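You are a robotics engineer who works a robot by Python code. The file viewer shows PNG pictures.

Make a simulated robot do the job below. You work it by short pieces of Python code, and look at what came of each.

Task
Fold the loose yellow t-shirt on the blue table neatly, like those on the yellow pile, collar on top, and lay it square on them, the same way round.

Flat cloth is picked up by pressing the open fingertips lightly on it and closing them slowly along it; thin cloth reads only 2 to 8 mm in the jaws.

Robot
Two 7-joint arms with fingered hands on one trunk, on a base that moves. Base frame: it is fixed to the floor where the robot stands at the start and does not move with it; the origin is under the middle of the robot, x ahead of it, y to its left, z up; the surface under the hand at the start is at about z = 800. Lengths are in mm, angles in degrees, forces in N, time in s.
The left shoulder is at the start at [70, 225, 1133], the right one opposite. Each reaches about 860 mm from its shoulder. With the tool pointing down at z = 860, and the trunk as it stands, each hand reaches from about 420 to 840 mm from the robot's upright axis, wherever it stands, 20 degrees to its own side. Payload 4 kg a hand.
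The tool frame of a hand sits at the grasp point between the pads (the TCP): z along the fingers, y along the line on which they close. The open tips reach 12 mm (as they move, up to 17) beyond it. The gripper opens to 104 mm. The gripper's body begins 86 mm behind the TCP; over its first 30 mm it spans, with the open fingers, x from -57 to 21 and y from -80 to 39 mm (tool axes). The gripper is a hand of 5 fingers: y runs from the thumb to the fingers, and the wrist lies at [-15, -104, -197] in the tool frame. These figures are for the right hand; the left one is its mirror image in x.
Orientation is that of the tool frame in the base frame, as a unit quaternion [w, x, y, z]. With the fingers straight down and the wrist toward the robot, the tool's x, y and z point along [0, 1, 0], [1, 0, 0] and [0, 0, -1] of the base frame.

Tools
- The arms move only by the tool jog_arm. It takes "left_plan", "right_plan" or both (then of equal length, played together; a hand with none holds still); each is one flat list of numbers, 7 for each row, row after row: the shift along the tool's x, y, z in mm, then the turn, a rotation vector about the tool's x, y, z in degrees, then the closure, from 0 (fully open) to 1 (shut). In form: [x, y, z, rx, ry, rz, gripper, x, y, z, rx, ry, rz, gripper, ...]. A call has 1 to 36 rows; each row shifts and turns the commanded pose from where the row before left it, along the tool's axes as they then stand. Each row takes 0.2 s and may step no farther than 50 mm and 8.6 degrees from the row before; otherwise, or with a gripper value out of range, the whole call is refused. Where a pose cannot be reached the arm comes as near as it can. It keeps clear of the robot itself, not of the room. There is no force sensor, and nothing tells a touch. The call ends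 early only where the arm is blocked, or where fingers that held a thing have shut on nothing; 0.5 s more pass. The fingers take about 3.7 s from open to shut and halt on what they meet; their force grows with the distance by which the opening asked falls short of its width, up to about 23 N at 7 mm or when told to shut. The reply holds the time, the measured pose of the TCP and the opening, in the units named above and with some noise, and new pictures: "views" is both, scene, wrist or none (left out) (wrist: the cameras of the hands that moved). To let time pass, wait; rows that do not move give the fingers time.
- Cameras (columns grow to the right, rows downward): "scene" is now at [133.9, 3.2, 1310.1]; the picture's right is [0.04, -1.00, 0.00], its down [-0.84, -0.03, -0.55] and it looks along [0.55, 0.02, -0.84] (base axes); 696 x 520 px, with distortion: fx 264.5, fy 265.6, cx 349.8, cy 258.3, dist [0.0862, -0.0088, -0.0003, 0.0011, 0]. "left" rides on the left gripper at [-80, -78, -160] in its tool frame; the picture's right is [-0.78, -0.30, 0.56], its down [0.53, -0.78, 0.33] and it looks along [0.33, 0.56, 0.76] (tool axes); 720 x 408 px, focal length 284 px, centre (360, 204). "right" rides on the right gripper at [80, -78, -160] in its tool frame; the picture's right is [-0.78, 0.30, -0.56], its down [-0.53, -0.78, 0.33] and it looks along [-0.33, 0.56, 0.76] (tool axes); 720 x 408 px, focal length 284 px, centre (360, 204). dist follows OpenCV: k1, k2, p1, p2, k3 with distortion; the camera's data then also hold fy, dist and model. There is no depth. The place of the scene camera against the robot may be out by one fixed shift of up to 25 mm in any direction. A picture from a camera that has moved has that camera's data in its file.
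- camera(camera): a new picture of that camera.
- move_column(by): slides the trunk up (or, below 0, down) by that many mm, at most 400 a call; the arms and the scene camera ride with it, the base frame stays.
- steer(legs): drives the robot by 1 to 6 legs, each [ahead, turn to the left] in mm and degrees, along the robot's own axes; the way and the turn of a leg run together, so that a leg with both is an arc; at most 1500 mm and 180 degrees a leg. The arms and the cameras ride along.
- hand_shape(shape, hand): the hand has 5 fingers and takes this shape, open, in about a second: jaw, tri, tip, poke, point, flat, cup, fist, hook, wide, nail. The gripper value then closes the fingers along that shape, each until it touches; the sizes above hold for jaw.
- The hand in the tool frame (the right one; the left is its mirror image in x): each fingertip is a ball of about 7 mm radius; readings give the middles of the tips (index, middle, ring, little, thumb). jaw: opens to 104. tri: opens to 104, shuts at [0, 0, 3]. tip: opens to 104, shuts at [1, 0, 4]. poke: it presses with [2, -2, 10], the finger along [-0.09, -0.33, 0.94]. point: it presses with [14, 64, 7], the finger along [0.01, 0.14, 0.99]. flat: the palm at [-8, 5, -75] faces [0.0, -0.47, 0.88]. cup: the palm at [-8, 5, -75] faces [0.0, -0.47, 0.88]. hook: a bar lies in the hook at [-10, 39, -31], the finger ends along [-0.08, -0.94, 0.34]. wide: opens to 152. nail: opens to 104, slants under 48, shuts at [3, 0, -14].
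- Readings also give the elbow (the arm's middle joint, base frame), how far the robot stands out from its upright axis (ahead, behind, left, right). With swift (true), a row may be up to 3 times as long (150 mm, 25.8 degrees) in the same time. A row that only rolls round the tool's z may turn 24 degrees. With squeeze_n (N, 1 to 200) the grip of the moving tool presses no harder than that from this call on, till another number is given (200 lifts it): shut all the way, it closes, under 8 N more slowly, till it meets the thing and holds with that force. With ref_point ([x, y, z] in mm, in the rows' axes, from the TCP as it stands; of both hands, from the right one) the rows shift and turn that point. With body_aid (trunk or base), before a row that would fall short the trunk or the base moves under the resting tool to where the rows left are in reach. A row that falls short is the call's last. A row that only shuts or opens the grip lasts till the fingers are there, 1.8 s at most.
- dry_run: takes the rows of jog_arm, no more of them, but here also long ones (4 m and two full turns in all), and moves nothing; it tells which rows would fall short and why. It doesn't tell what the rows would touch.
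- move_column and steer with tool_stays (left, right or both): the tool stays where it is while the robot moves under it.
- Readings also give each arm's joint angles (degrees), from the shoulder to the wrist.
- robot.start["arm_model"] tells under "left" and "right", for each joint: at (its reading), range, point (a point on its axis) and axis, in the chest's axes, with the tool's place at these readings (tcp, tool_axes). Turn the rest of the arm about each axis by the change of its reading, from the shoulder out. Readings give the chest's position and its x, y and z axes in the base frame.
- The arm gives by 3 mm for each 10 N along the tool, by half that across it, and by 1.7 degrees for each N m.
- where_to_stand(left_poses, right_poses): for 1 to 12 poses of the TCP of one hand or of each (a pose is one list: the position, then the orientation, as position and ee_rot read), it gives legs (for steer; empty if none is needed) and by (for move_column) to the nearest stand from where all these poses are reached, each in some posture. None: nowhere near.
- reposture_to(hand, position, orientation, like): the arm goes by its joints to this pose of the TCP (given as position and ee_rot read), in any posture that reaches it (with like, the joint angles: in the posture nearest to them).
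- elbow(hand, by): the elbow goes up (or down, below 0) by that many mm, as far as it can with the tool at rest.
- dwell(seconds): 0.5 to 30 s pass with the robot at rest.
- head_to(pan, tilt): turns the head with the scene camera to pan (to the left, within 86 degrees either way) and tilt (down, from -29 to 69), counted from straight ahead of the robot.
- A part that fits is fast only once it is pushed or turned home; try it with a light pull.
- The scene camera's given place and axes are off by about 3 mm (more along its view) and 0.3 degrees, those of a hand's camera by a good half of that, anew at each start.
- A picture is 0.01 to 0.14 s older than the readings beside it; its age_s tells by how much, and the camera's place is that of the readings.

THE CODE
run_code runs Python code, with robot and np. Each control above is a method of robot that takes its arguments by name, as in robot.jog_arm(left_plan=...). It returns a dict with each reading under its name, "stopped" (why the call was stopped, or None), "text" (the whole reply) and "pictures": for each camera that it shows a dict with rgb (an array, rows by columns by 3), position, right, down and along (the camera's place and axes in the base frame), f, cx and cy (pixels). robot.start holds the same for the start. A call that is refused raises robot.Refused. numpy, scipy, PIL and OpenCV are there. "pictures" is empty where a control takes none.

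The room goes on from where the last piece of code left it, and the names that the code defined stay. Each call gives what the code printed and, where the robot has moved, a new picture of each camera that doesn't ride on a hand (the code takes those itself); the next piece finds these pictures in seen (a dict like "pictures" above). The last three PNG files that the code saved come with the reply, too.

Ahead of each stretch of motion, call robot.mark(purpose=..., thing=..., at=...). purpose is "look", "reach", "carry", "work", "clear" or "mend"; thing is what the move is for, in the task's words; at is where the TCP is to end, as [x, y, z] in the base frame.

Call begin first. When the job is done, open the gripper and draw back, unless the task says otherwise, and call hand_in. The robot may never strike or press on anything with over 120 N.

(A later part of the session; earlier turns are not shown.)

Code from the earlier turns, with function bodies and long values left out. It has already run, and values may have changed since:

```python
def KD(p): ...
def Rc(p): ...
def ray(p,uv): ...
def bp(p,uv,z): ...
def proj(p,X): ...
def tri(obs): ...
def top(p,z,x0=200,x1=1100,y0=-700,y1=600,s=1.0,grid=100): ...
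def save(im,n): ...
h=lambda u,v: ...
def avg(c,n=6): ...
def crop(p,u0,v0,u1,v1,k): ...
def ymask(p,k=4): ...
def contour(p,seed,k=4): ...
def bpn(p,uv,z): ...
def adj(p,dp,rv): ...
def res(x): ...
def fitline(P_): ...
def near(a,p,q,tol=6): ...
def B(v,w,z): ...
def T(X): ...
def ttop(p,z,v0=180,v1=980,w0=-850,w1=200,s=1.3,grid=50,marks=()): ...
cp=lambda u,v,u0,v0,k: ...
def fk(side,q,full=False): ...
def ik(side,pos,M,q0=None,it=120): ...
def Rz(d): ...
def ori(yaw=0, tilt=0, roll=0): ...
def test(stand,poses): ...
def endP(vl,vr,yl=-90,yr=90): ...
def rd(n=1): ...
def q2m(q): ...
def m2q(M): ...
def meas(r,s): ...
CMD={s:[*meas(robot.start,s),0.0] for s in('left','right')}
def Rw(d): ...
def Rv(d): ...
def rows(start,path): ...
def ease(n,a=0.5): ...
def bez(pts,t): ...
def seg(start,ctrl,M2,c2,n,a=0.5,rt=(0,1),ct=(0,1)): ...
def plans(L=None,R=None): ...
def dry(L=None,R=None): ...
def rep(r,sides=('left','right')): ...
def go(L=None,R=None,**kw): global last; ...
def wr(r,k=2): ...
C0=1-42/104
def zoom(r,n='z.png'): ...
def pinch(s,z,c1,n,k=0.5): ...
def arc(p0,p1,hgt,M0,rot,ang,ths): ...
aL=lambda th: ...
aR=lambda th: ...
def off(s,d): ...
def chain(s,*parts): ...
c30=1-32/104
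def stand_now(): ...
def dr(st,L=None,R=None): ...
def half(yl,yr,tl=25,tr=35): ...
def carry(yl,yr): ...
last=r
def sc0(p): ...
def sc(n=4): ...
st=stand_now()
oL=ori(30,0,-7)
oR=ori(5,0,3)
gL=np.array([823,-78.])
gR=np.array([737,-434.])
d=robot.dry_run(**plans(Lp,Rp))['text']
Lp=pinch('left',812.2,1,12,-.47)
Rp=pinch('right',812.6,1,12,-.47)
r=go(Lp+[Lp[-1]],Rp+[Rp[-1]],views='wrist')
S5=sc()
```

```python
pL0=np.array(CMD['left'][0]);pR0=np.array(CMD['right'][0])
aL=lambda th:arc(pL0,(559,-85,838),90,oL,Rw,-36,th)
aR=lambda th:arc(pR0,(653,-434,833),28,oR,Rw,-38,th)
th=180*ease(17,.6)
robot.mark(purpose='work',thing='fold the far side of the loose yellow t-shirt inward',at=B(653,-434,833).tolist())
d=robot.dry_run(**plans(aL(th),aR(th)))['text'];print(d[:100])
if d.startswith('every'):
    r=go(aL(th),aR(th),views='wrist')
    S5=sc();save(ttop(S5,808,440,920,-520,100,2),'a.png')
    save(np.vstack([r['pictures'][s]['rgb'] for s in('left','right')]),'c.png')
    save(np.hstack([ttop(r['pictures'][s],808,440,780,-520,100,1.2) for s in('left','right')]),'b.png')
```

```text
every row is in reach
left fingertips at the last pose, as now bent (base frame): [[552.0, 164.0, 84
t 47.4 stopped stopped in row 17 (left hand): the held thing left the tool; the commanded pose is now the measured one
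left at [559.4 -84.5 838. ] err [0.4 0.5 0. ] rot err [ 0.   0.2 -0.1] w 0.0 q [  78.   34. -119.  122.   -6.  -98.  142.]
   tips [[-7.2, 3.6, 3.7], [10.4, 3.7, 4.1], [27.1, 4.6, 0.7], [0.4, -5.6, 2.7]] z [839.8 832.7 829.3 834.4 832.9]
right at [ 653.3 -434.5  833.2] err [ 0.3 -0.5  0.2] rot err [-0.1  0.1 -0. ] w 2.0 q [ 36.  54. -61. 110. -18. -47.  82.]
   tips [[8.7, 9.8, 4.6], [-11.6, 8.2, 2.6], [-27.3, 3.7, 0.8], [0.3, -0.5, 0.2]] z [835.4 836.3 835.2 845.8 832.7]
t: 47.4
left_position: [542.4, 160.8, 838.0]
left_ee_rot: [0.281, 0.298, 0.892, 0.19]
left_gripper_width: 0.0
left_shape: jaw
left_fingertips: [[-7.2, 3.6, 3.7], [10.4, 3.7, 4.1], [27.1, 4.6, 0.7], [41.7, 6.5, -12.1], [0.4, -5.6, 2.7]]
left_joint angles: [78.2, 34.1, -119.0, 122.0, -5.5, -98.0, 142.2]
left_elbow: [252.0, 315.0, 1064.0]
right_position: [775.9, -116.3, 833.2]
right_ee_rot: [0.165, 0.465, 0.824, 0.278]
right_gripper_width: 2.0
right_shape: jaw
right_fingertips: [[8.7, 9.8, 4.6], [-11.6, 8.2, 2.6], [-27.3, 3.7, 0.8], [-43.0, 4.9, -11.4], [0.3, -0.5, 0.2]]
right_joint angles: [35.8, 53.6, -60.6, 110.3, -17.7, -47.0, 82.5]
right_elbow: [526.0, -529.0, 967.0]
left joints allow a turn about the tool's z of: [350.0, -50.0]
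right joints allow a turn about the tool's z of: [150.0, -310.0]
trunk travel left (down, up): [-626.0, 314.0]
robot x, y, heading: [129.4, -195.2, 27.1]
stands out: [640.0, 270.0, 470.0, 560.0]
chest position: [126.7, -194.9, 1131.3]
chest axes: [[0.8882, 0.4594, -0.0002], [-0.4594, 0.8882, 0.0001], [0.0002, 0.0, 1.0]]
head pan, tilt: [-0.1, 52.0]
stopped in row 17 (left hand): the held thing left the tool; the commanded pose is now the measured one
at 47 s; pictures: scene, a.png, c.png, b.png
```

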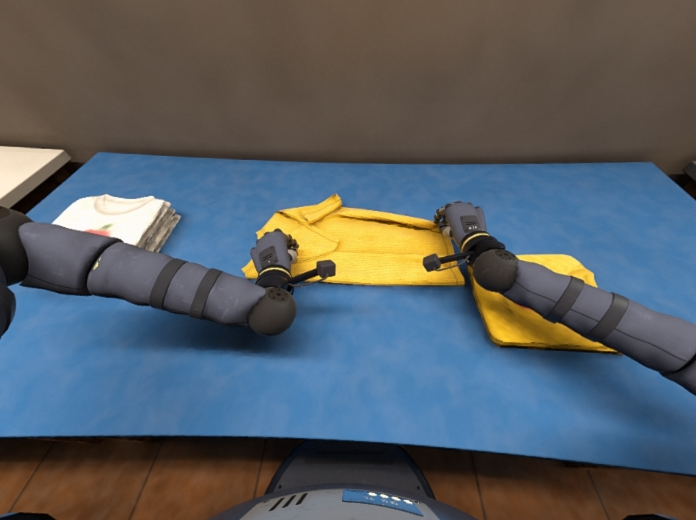

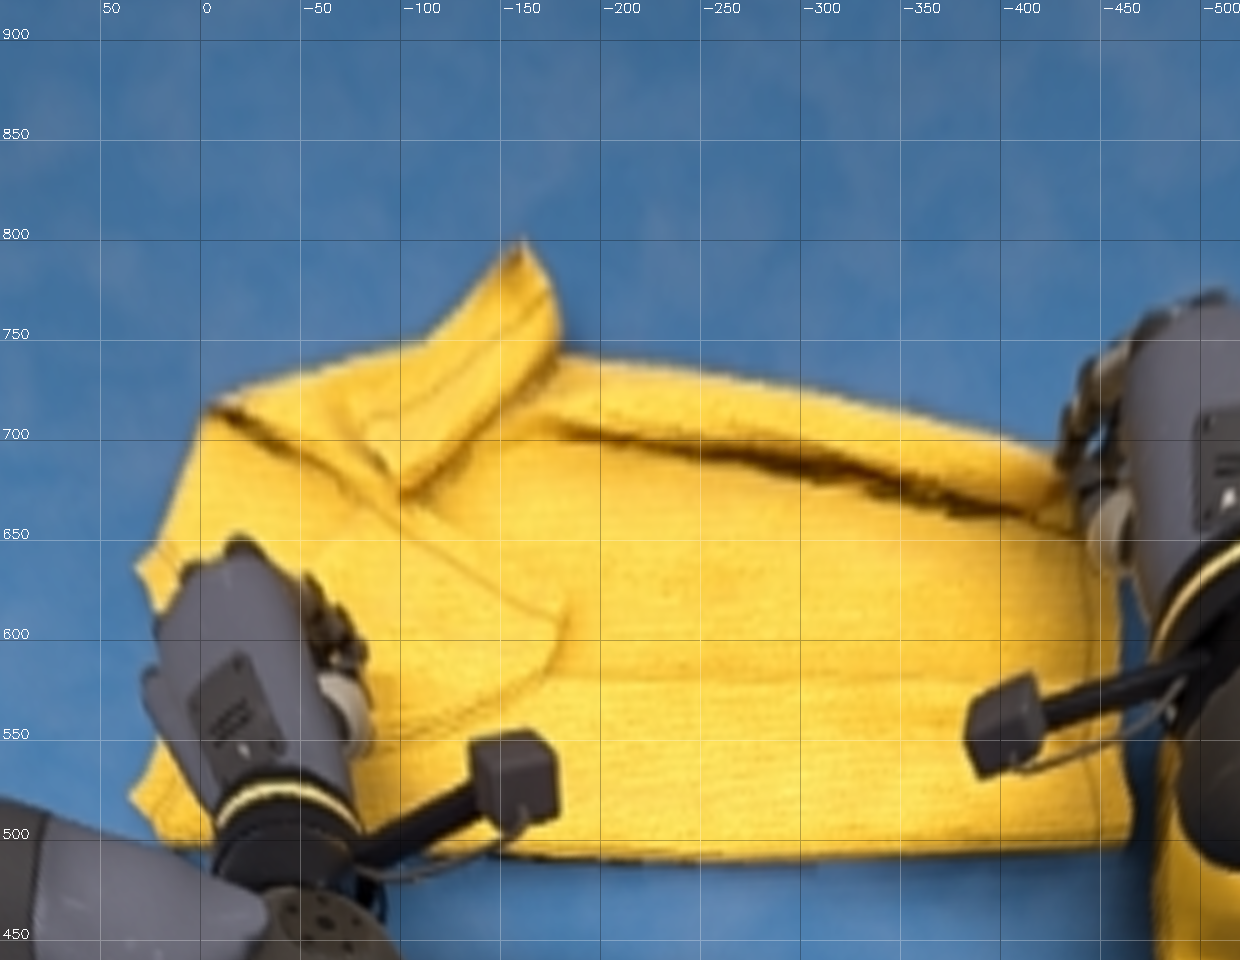

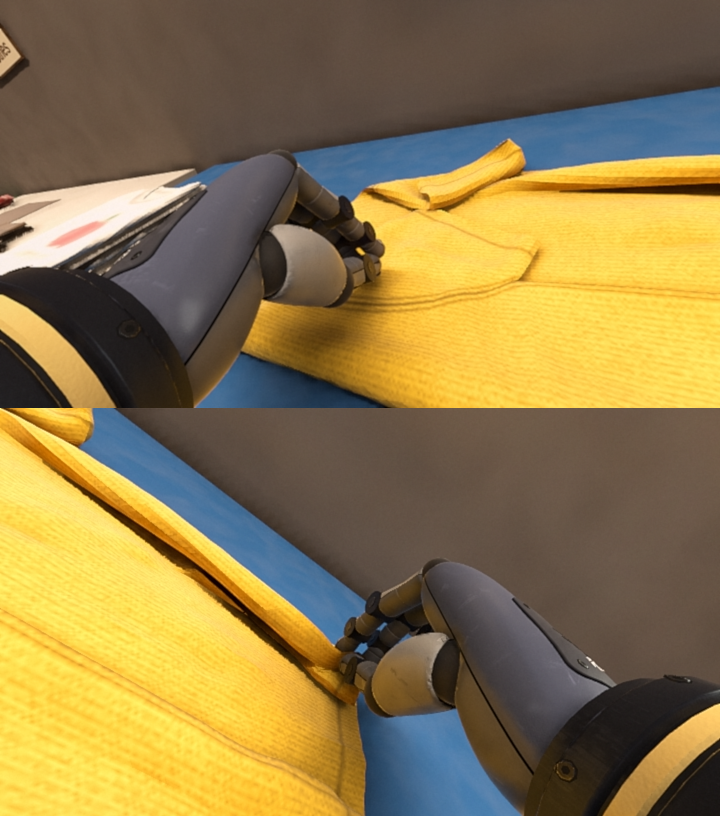

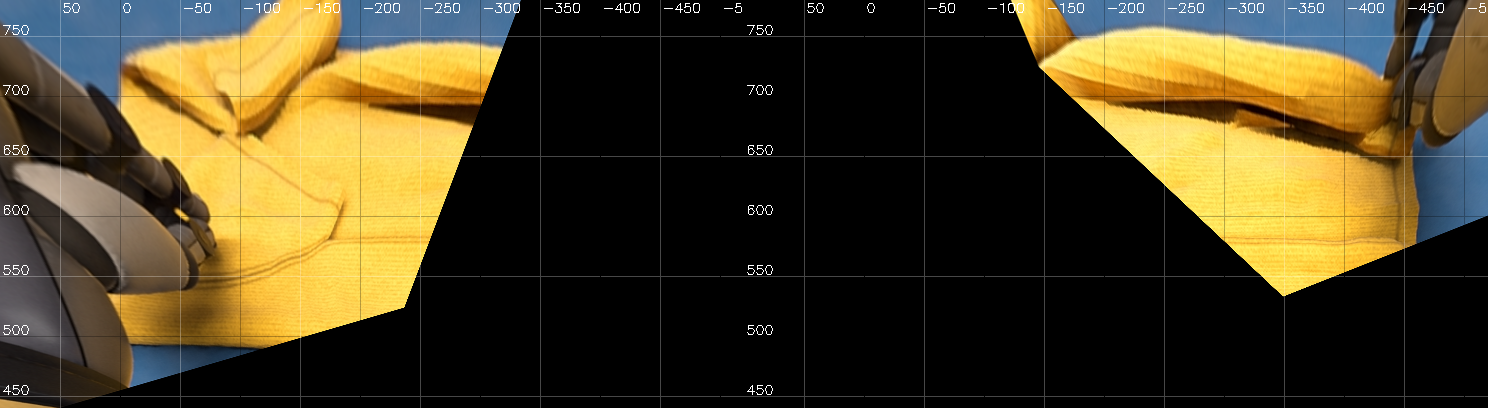

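```python
for s in('left','right'): CMD[s]=[*meas(last,s),1.0]
S6=sc(8);L6,R6=avg('left',5),avg('right',5)
save(crop(S6,255,180,385,250,11),'a.png');save(crop(L6,345,120,585,250,6),'b.png');save(crop(R6,270,200,400,320,8),'c.png')
```

```text
at 47 s; pictures: a.png, b.png, c.png
```

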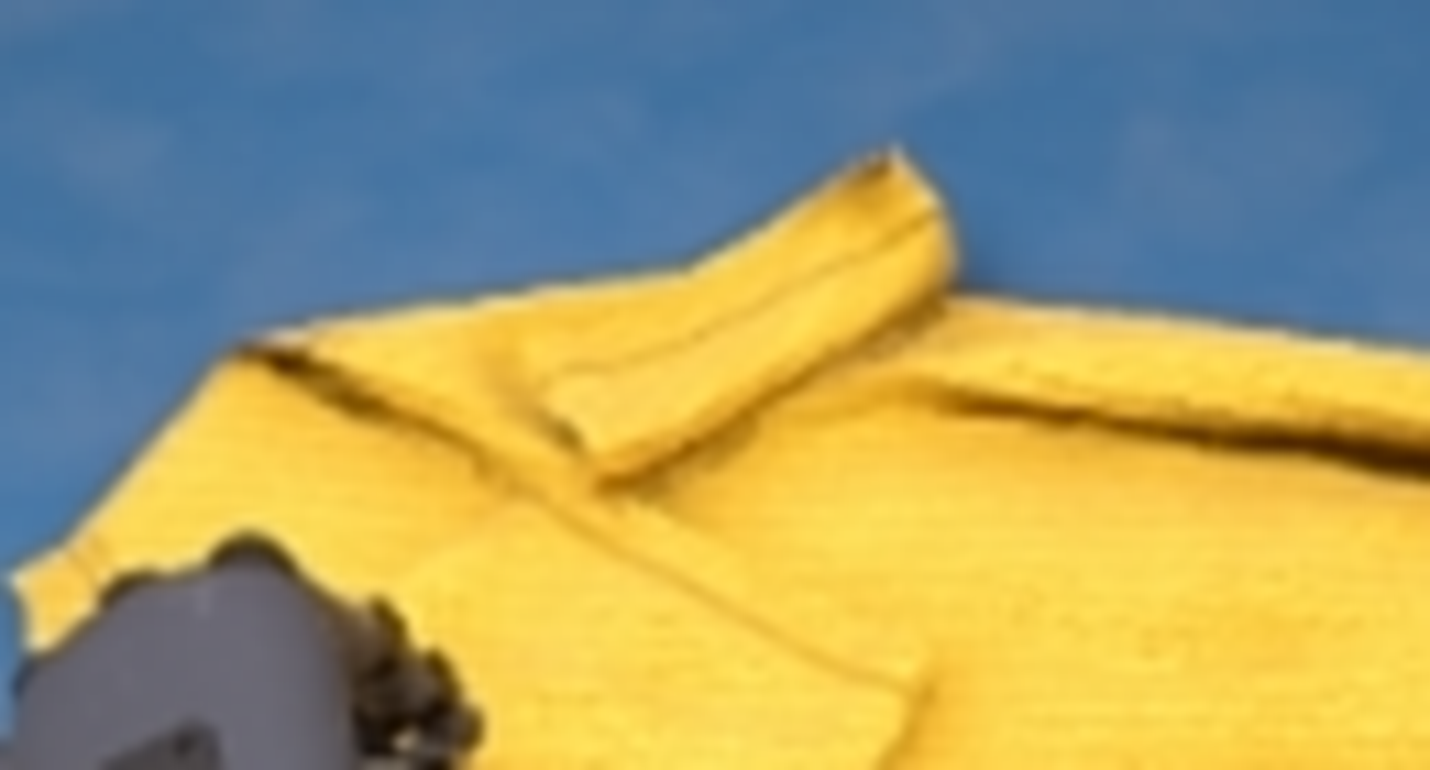

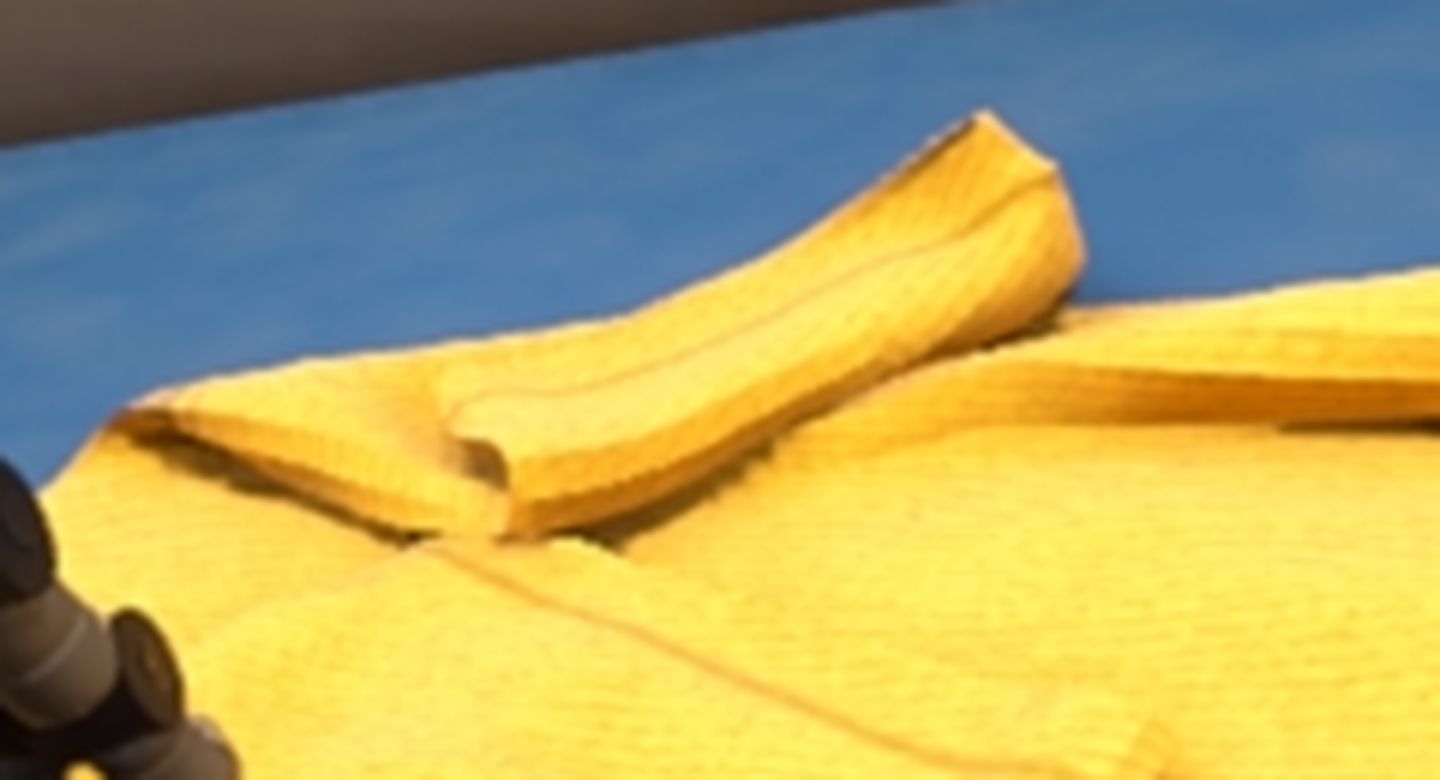

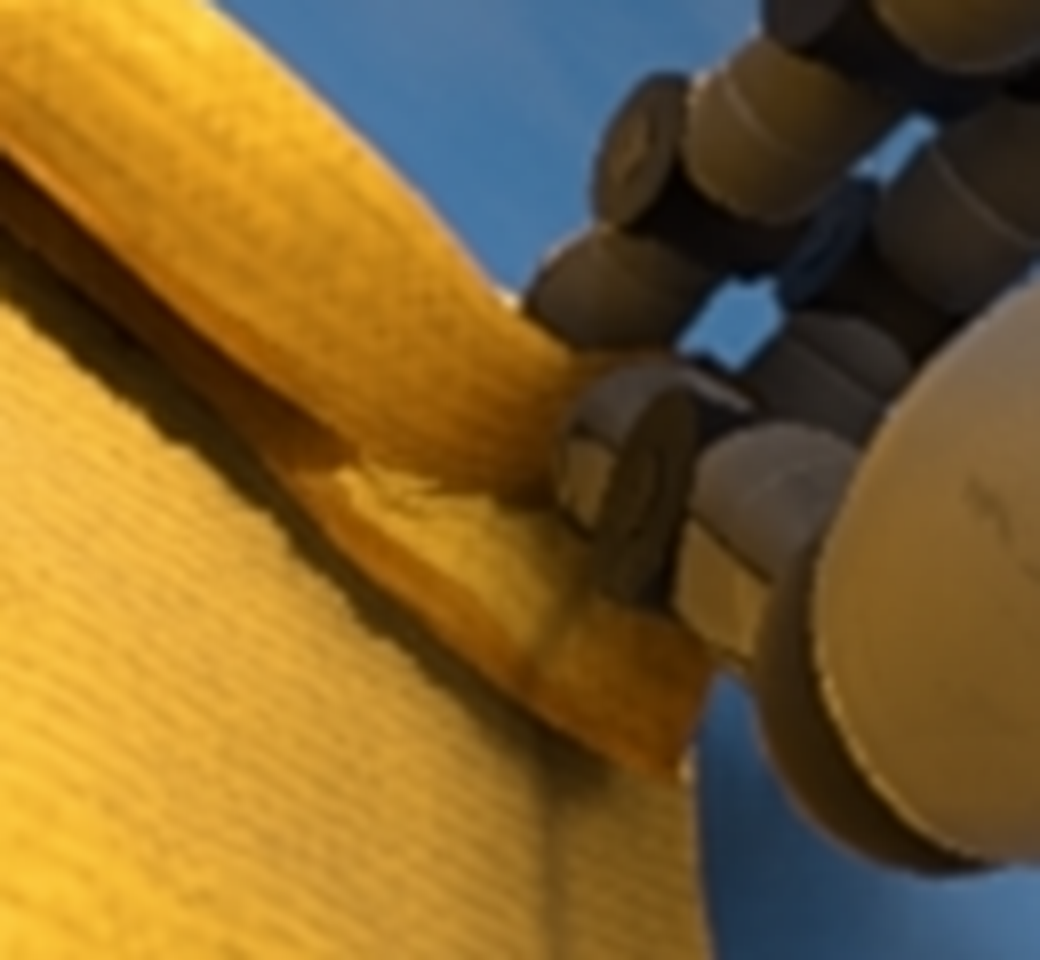

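```python
for nm,s_,l_ in [('cuff low corner',(895,150),(985,112)),('stitch at underarm',(940,208),(1055,172)),('tip',(545,398),(450,430)),('fold corner',(605,485),(510,535)),('shoulder',(240,350),(118,412)),('pit',(950,295),(1065,315)),('near sleeve corner',(930,655),(1160,715))]:
    X,e=tri([(S6,cp(*s_,255,180,11)),(L6,cp(*l_,345,120,6))]);print(nm,T(X).round(1),e)
save(crop(S6,330,190,480,260,9),'a.png');save(crop(R6,0,0,420,340,3),'b.png');save(crop(L6,480,130,720,230,6),'c.png')
```

```text
cuff low corner [ 761.2 -167.7  837.6] [1.8, 1.8]
stitch at underarm [ 750.3 -178.7  829. ] [1.2, 1.2]
tip [693.  -84.6 815.8] [0.2, 0.2]
fold corner [673.  -99.3 806.3] [1.6, 1.6]
shoulder [708.9  -8.9 815.1] [1.8, 1.8]
pit [ 749.2 -179.9  802.1] [0.7, 0.7]
near sleeve corner [ 610.  -184.8  819.1] [1.2, 1.2]
at 47 s; pictures: a.png, b.png, c.png
```

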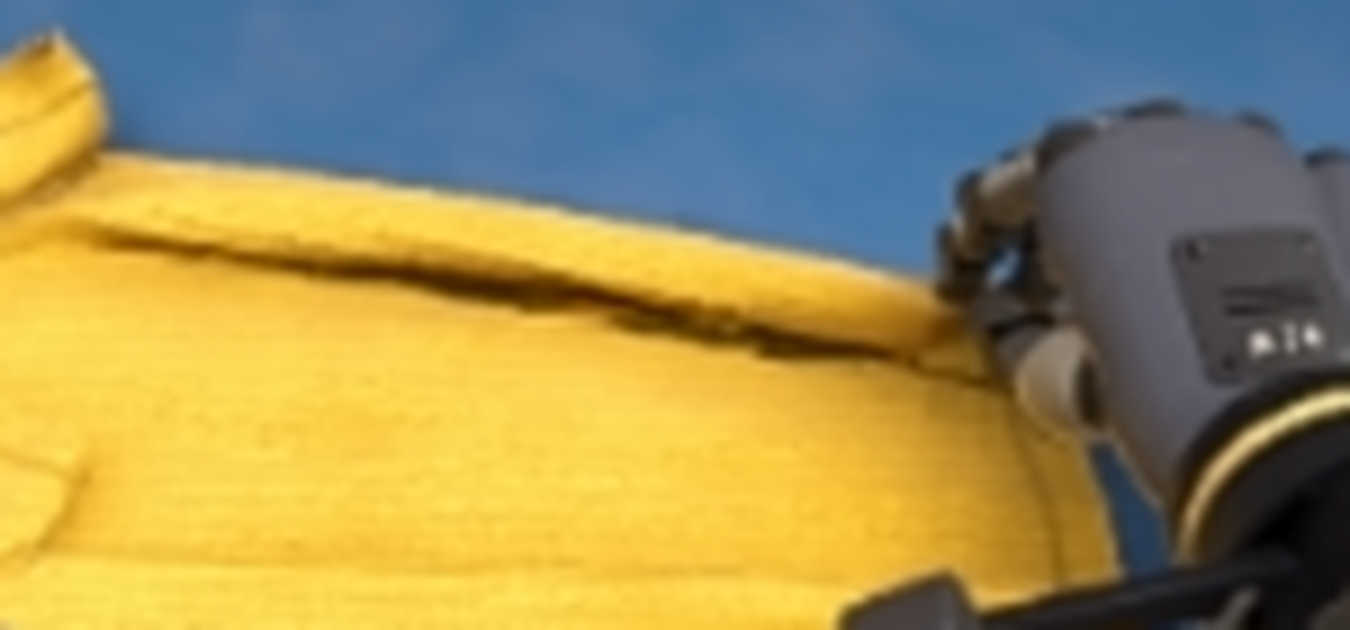

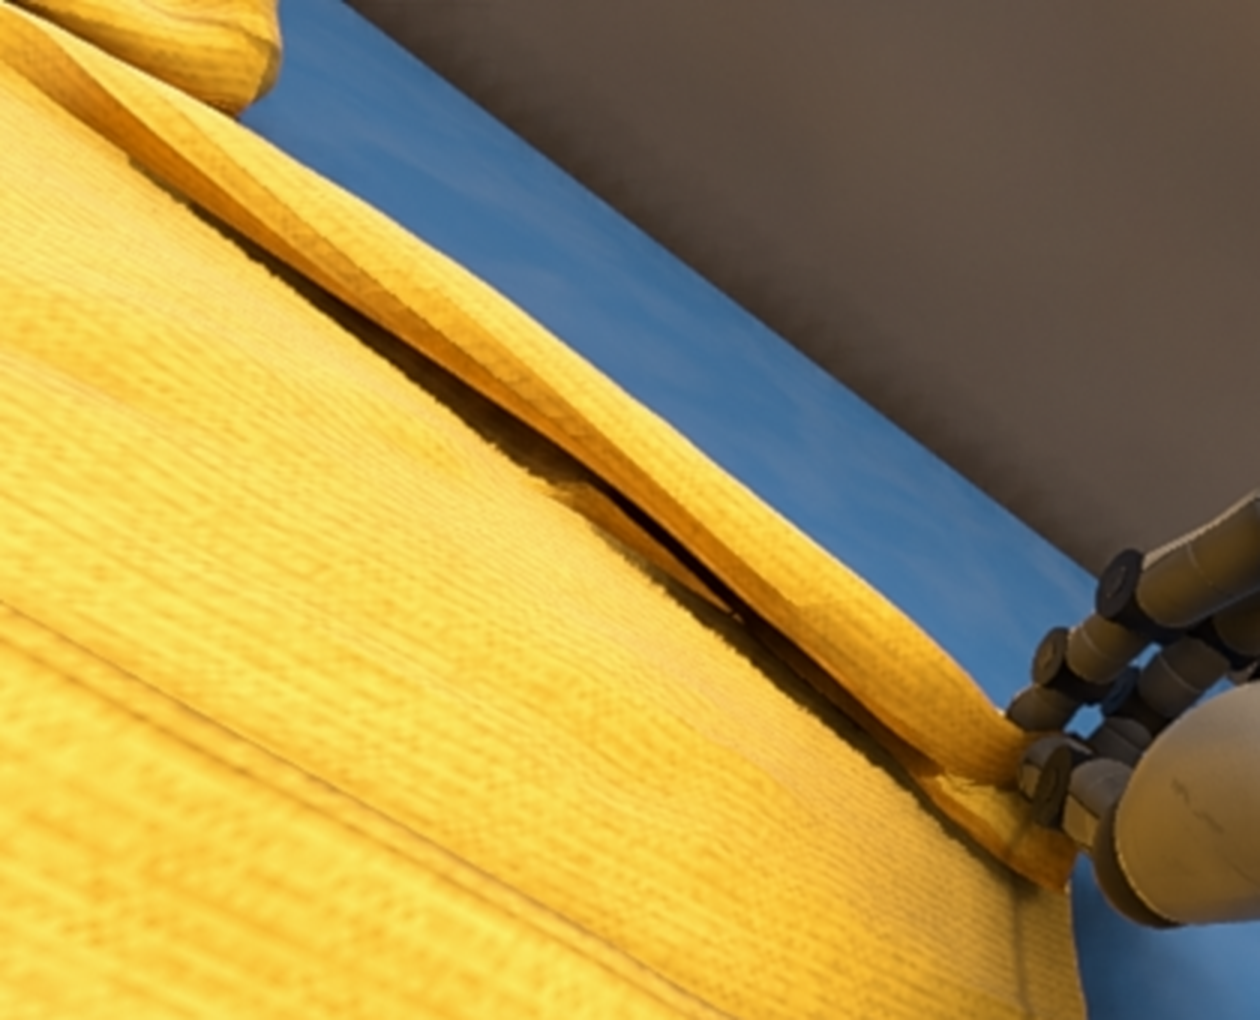

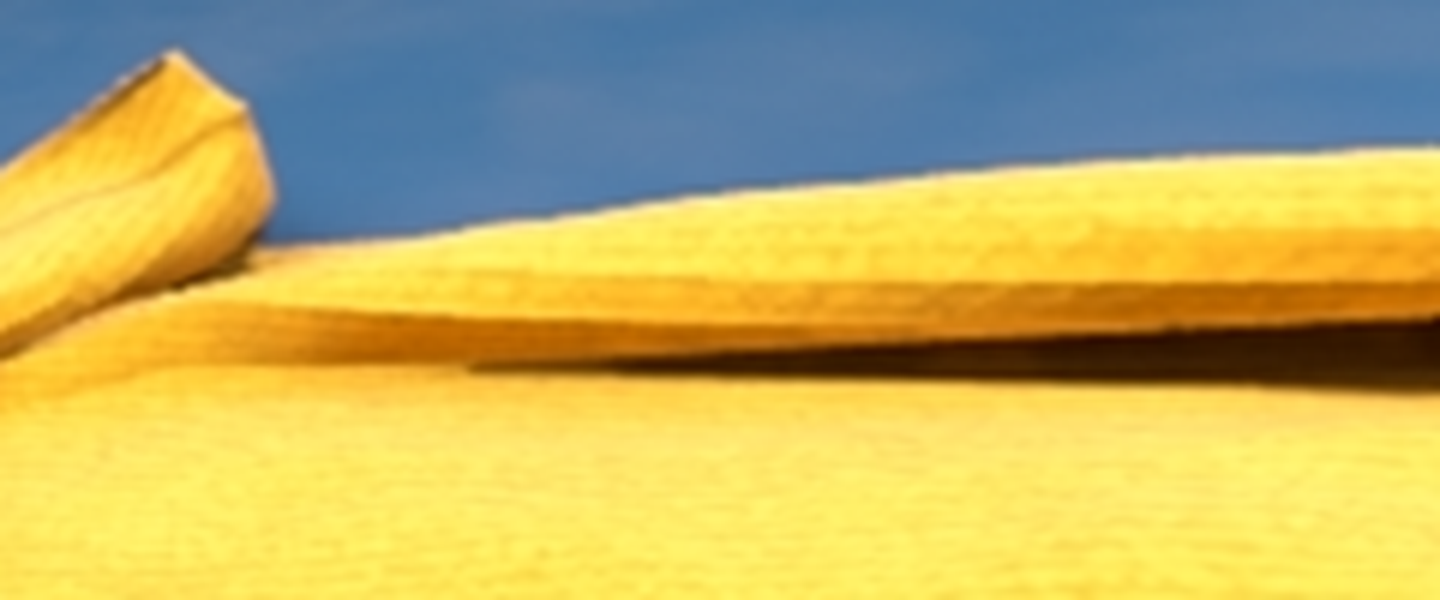

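```python
c50=1-50/104
oL=ori(32)
Lp=chain('left',([(570,-90,890),(715,-135,905),(722,-137,868)],oL,c50,11,dict(ct=(0,.85))))
robot.mark(purpose='mend',thing='far sleeve of the loose yellow t-shirt',at=B(722,-137,868).tolist())
r=go(Lp,None,views='wrist')
L7=avg('left',5);S7=sc(5)
save(crop(L7,280,100,540,360,4),'a.png');save(np.hstack([ttop(p,820,620,820,-230,30,2.8) for p in(L7,S6)]),'b.png')
```

```text
t 50.1 stopped None
left at [ 721.7 -137.   867.9] err [-0.3  0.  -0.1] rot err [-0.3  0.3 -0.1] w 49.3 q [ 88.  10. -99.  64.  55. -79.  90.]
   tips [[-5.9, 32.1, 4.5], [11.5, 32.2, 4.3], [26.3, 32.1, 0.1], [0.9, -33.5, 2.8]] z [863.2 863.3 867.5 879.6 865.4]
at 50 s; pictures: scene, a.png, b.png
```

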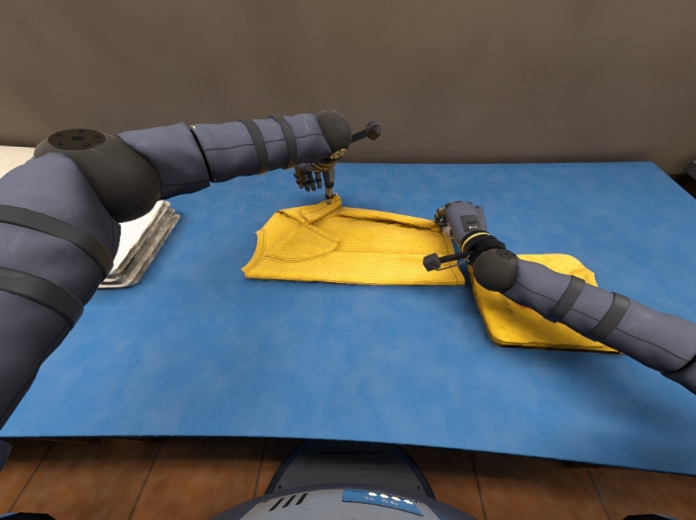

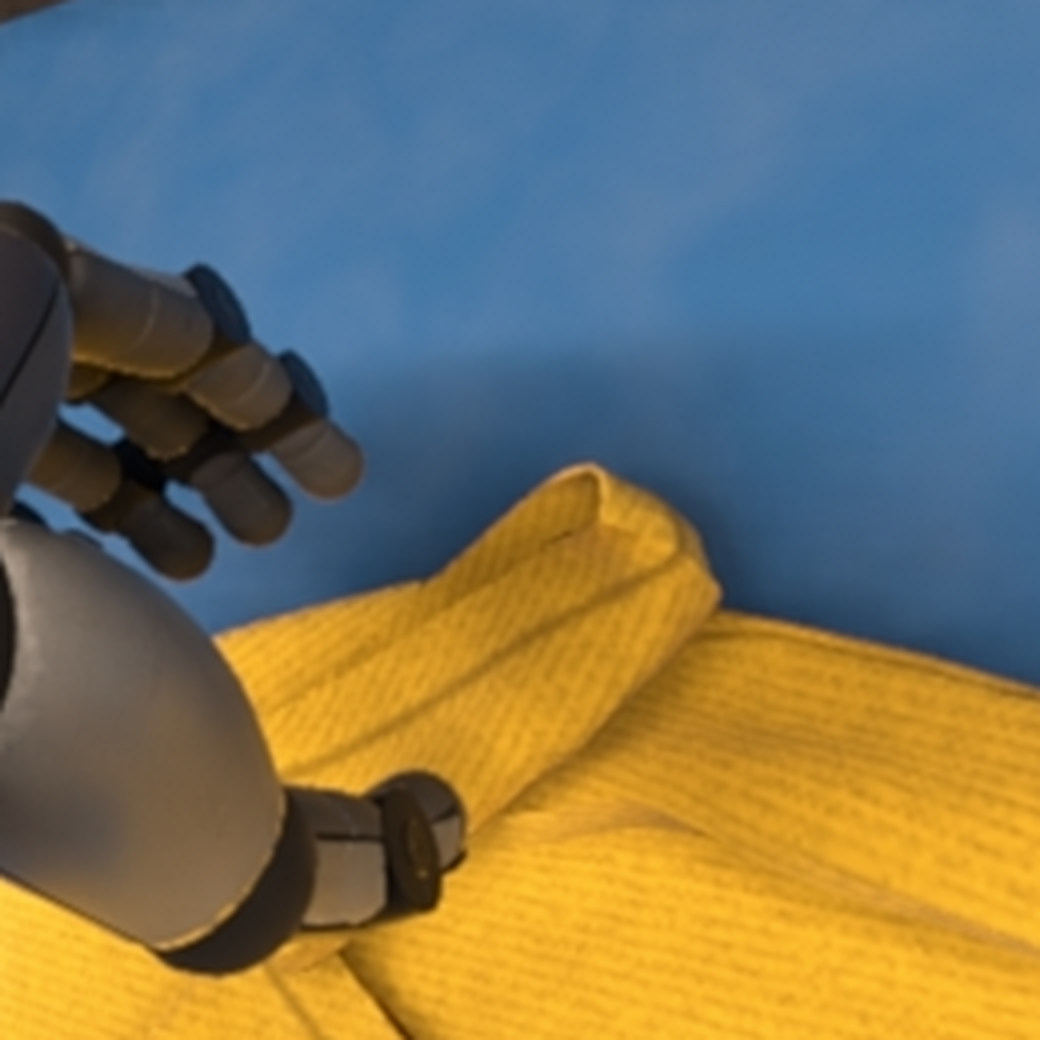

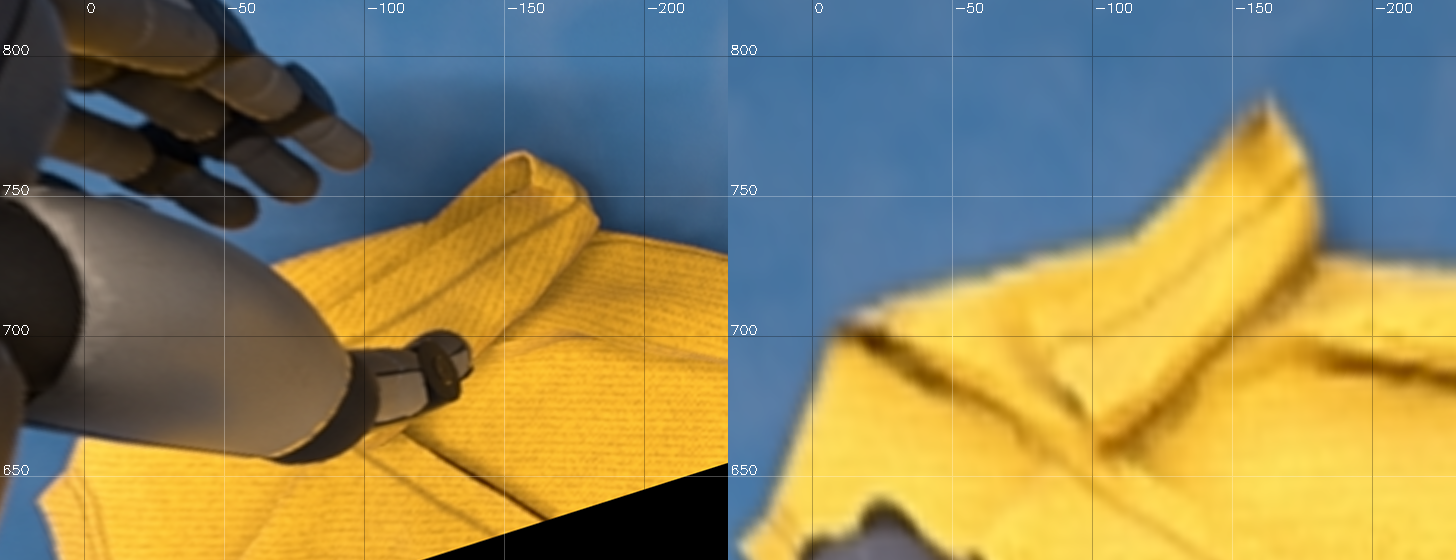

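```python
oL=ori(38)
Lp=chain('left',([(732,-145,855),(732,-145,825)],oL,c50,5,dict(rt=(0,.6))))
robot.mark(purpose='mend',thing='far sleeve of the loose yellow t-shirt',at=B(724,-151,825).tolist())
r=go(Lp,None,views='wrist');a1=crop(r['pictures']['left'],290,130,510,370,3)
Lp=pinch('left',825,1,12,-.22)
r=go(Lp+[Lp[-1]],None,views='wrist');save(np.hstack([a1,crop(r['pictures']['left'],290,130,510,370,3)]),'z.png')
save(crop(sc(),255,170,385,250,10),'a.png')
```

```text
t 51.6 stopped None
left at [ 731.9 -145.   824.9] err [-0.1  0.  -0.1] rot err [-0.2  0.1 -0.1] w 49.3 q [  84.    4. -101.   53.   54.  -77.   94.]
   tips [[-5.9, 32.1, 4.5], [11.5, 32.2, 4.3], [26.3, 32.1, 0.1], [0.9, -33.5, 2.8]] z [820.3 820.5 824.7 836.8 822.2]
t 55.4 stopped None
left at [ 723.5 -151.8  824.5] err [ 0.2  0.  -0.5] rot err [-0.2  0.1 -0.1] w 8.1 q [  84.    4. -101.   55.   53.  -78.   96.]
   tips [[-7.7, 12.5, 3.7], [11.5, 10.2, 1.9], [27.7, 7.7, -0.3], [-1.1, -0.6, -0.8]] z [820.8 822.5 824.7 836.8 825.3]
at 55 s; pictures: scene, z.png, a.png
```

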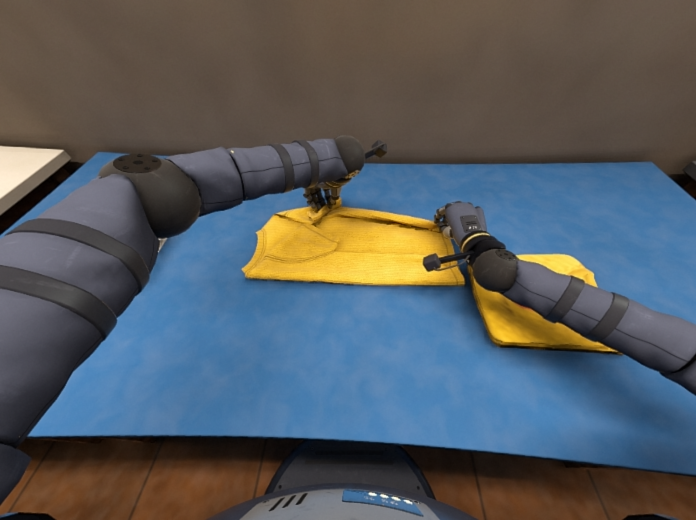

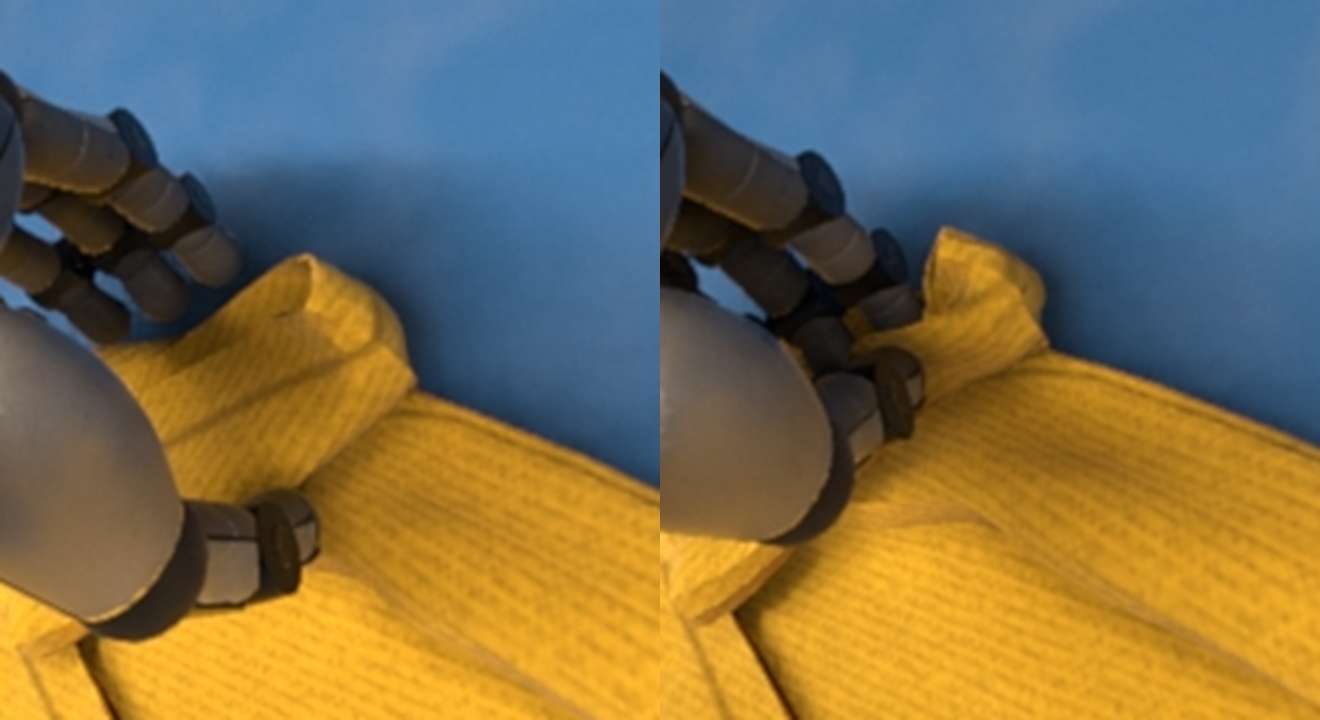

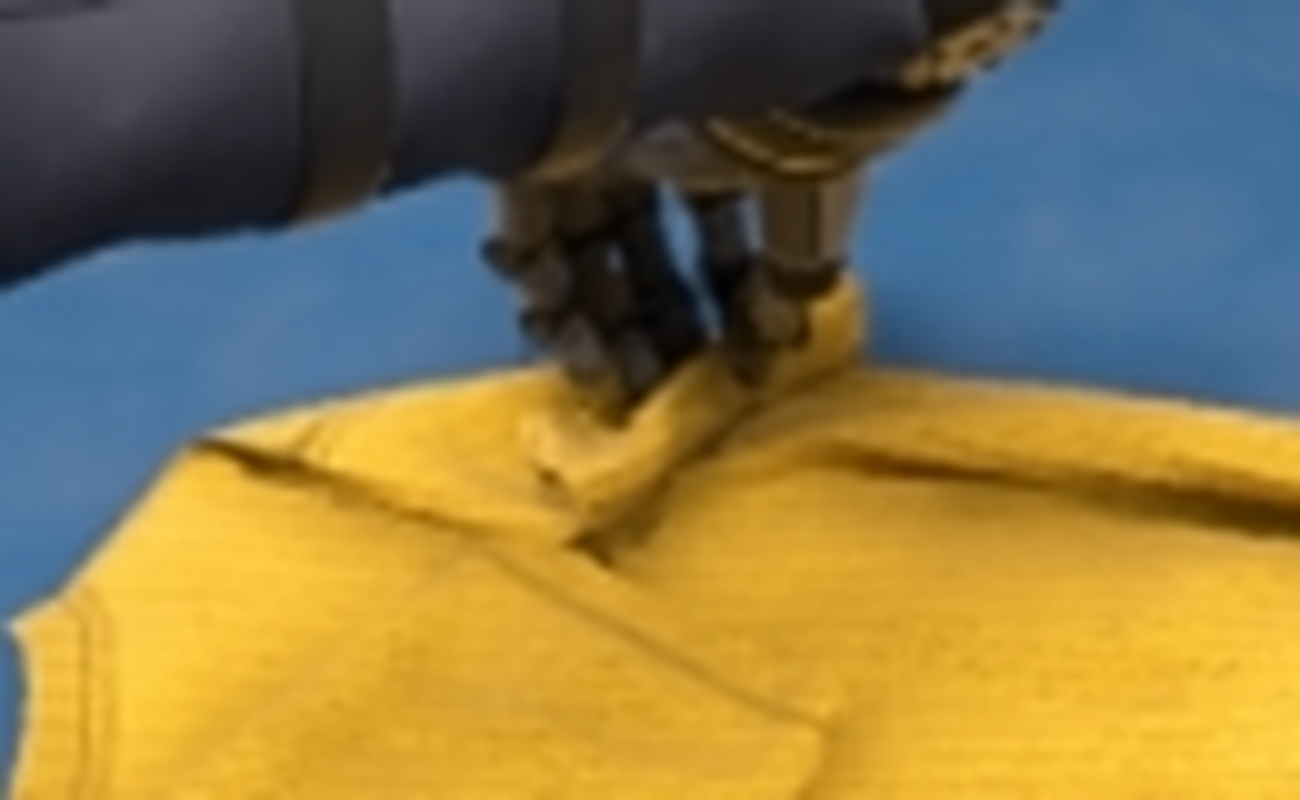

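```python
Lp=chain('left',([(715,-150,900),(620,-140,905),(574,-138,842)],ori(34,32),1,14,dict(a=.6)))
Rp=chain('right',([tuple(CMD['right'][0])],None,1,6,{}),([(643,-436,831)],None,1,8,{}))
robot.mark(purpose='work',thing='fold the far side of the loose yellow t-shirt inward',at=B(574,-138,842).tolist())
d=robot.dry_run(**plans(Lp,Rp))['text'];print(d[:100])
def look(z=808,v0=440,v1=820,w0=-520,w1=100):
    global Sx,Lx,Rx
    Sx=sc();Lx,Rx=avg('left',2),avg('right',2)
    save(ttop(Sx,z,v0,v1,w0,w1,2),'a.png');save(np.hstack([Lx['rgb'],Rx['rgb']]),'c.png')
if d.startswith('every'):
    r=go(Lp,Rp);look()
```

```text
every row is in reach
left fingertips at the last pose, as now bent (base frame): [[592.0, 126.0, 84
t 58.6 stopped None
left at [ 574.9 -138.2  842.1] err [ 0.9 -0.2  0.1] rot err [-0.1  0.1  0.1] w 7.6 q [  86.    8. -119.  103.   28. -112.  133.]
   tips [[-7.8, 11.4, 4.4], [11.5, 10.2, 1.9], [28.3, 7.0, 0.5], [-0.9, 1.4, -0.4]] z [844.4 845.9 845.4 858.9 843.2]
right at [ 643.3 -436.2  831.3] err [ 0.3 -0.2  0.3] rot err [ 0. -0.  0.] w 2.0 q [ 34.  54. -60. 112. -20. -47.  84.]
   tips [[8.7, 9.8, 4.6], [-11.6, 8.2, 2.6], [-27.3, 3.7, 0.8], [0.3, -0.5, 0.2]] z [833.5 834.4 833.3 843.9 830.8]
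at 59 s; pictures: scene, a.png, c.png
```

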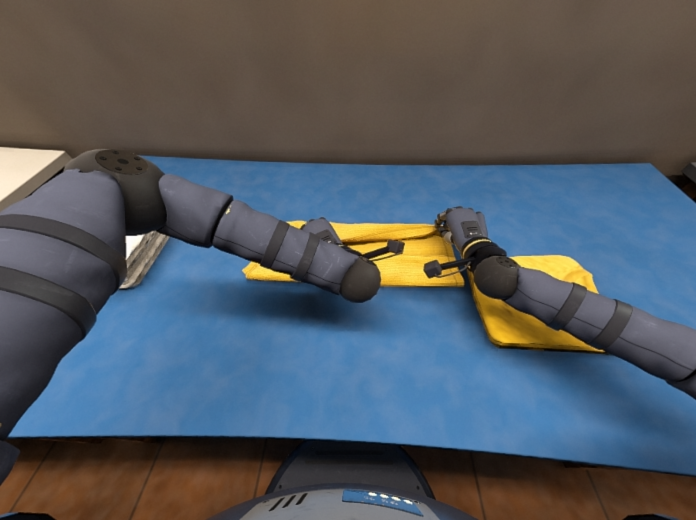

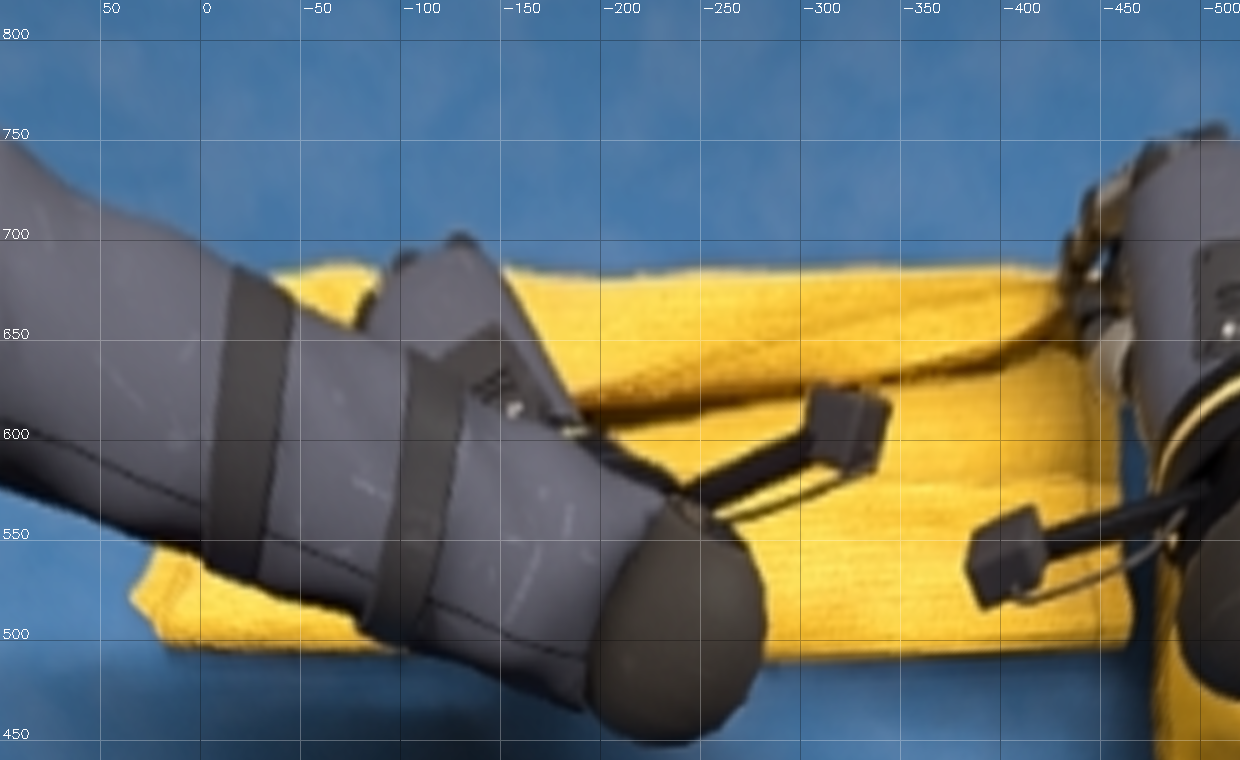

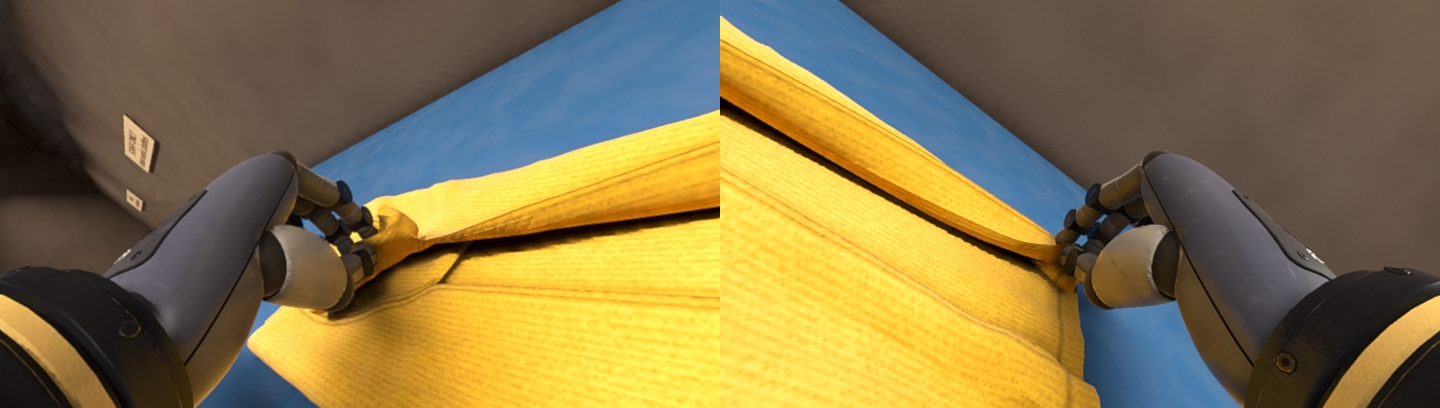

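```python
Lp=chain('left',([(574,-138,838)],None,1,1,{}),([(574,-138,839)],None,c30,5,{}),([(525,-145,838),(525,-140,850),(560,-110,905)],ori(10,8),c30,9,{}))
Rp=chain('right',([(643,-436,831)],None,1,1,{}),([(643,-436,832)],None,c30,5,{}),([(595,-434,832),(590,-432,845),(615,-425,900)],ori(5,8),c30,9,{}))
robot.mark(purpose='clear',thing='far side of the loose yellow t-shirt',at=B(560,-110,905).tolist())
d=robot.dry_run(**plans(Lp,Rp))['text'];print(d[:100])
if d.startswith('every'):
    r=go(Lp,Rp);look()
    save(np.hstack([ttop(Lx,812,460,740,-300,60,2),ttop(Rx,812,460,740,-500,-140,2)]),'b.png')
```

```text
every row is in reach
left fingertips at the last pose, as now bent (base frame): [[569.0, 139.0, 90
t 63.6 stopped None
left at [ 561.1 -109.5  905.1] err [1.1 0.5 0.1] rot err [-0.3  0.2 -0.1] w 30.5 q [ 101.   33. -111.  119.   45.  -79.  104.]
   tips [[-6.0, 23.2, 3.9], [10.6, 22.8, 4.1], [26.5, 23.7, 0.2], [0.3, -23.7, 2.9]] z [904.4 904.1 908.  920.4 899. ]
right at [ 615.  -424.7  900.3] err [0.  0.3 0.3] rot err [ 0.2  0.1 -0. ] w 30.5 q [ 59.  54. -61. 115.  39. -72.  55.]
   tips [[6.7, 23.3, 4.4], [-10.6, 23.1, 4.2], [-29.0, 23.5, 0.5], [0.3, -24.8, 2.9]] z [899.2 899.3 902.9 915.  894. ]
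at 64 s; pictures: scene, a.png, c.png, b.png
```

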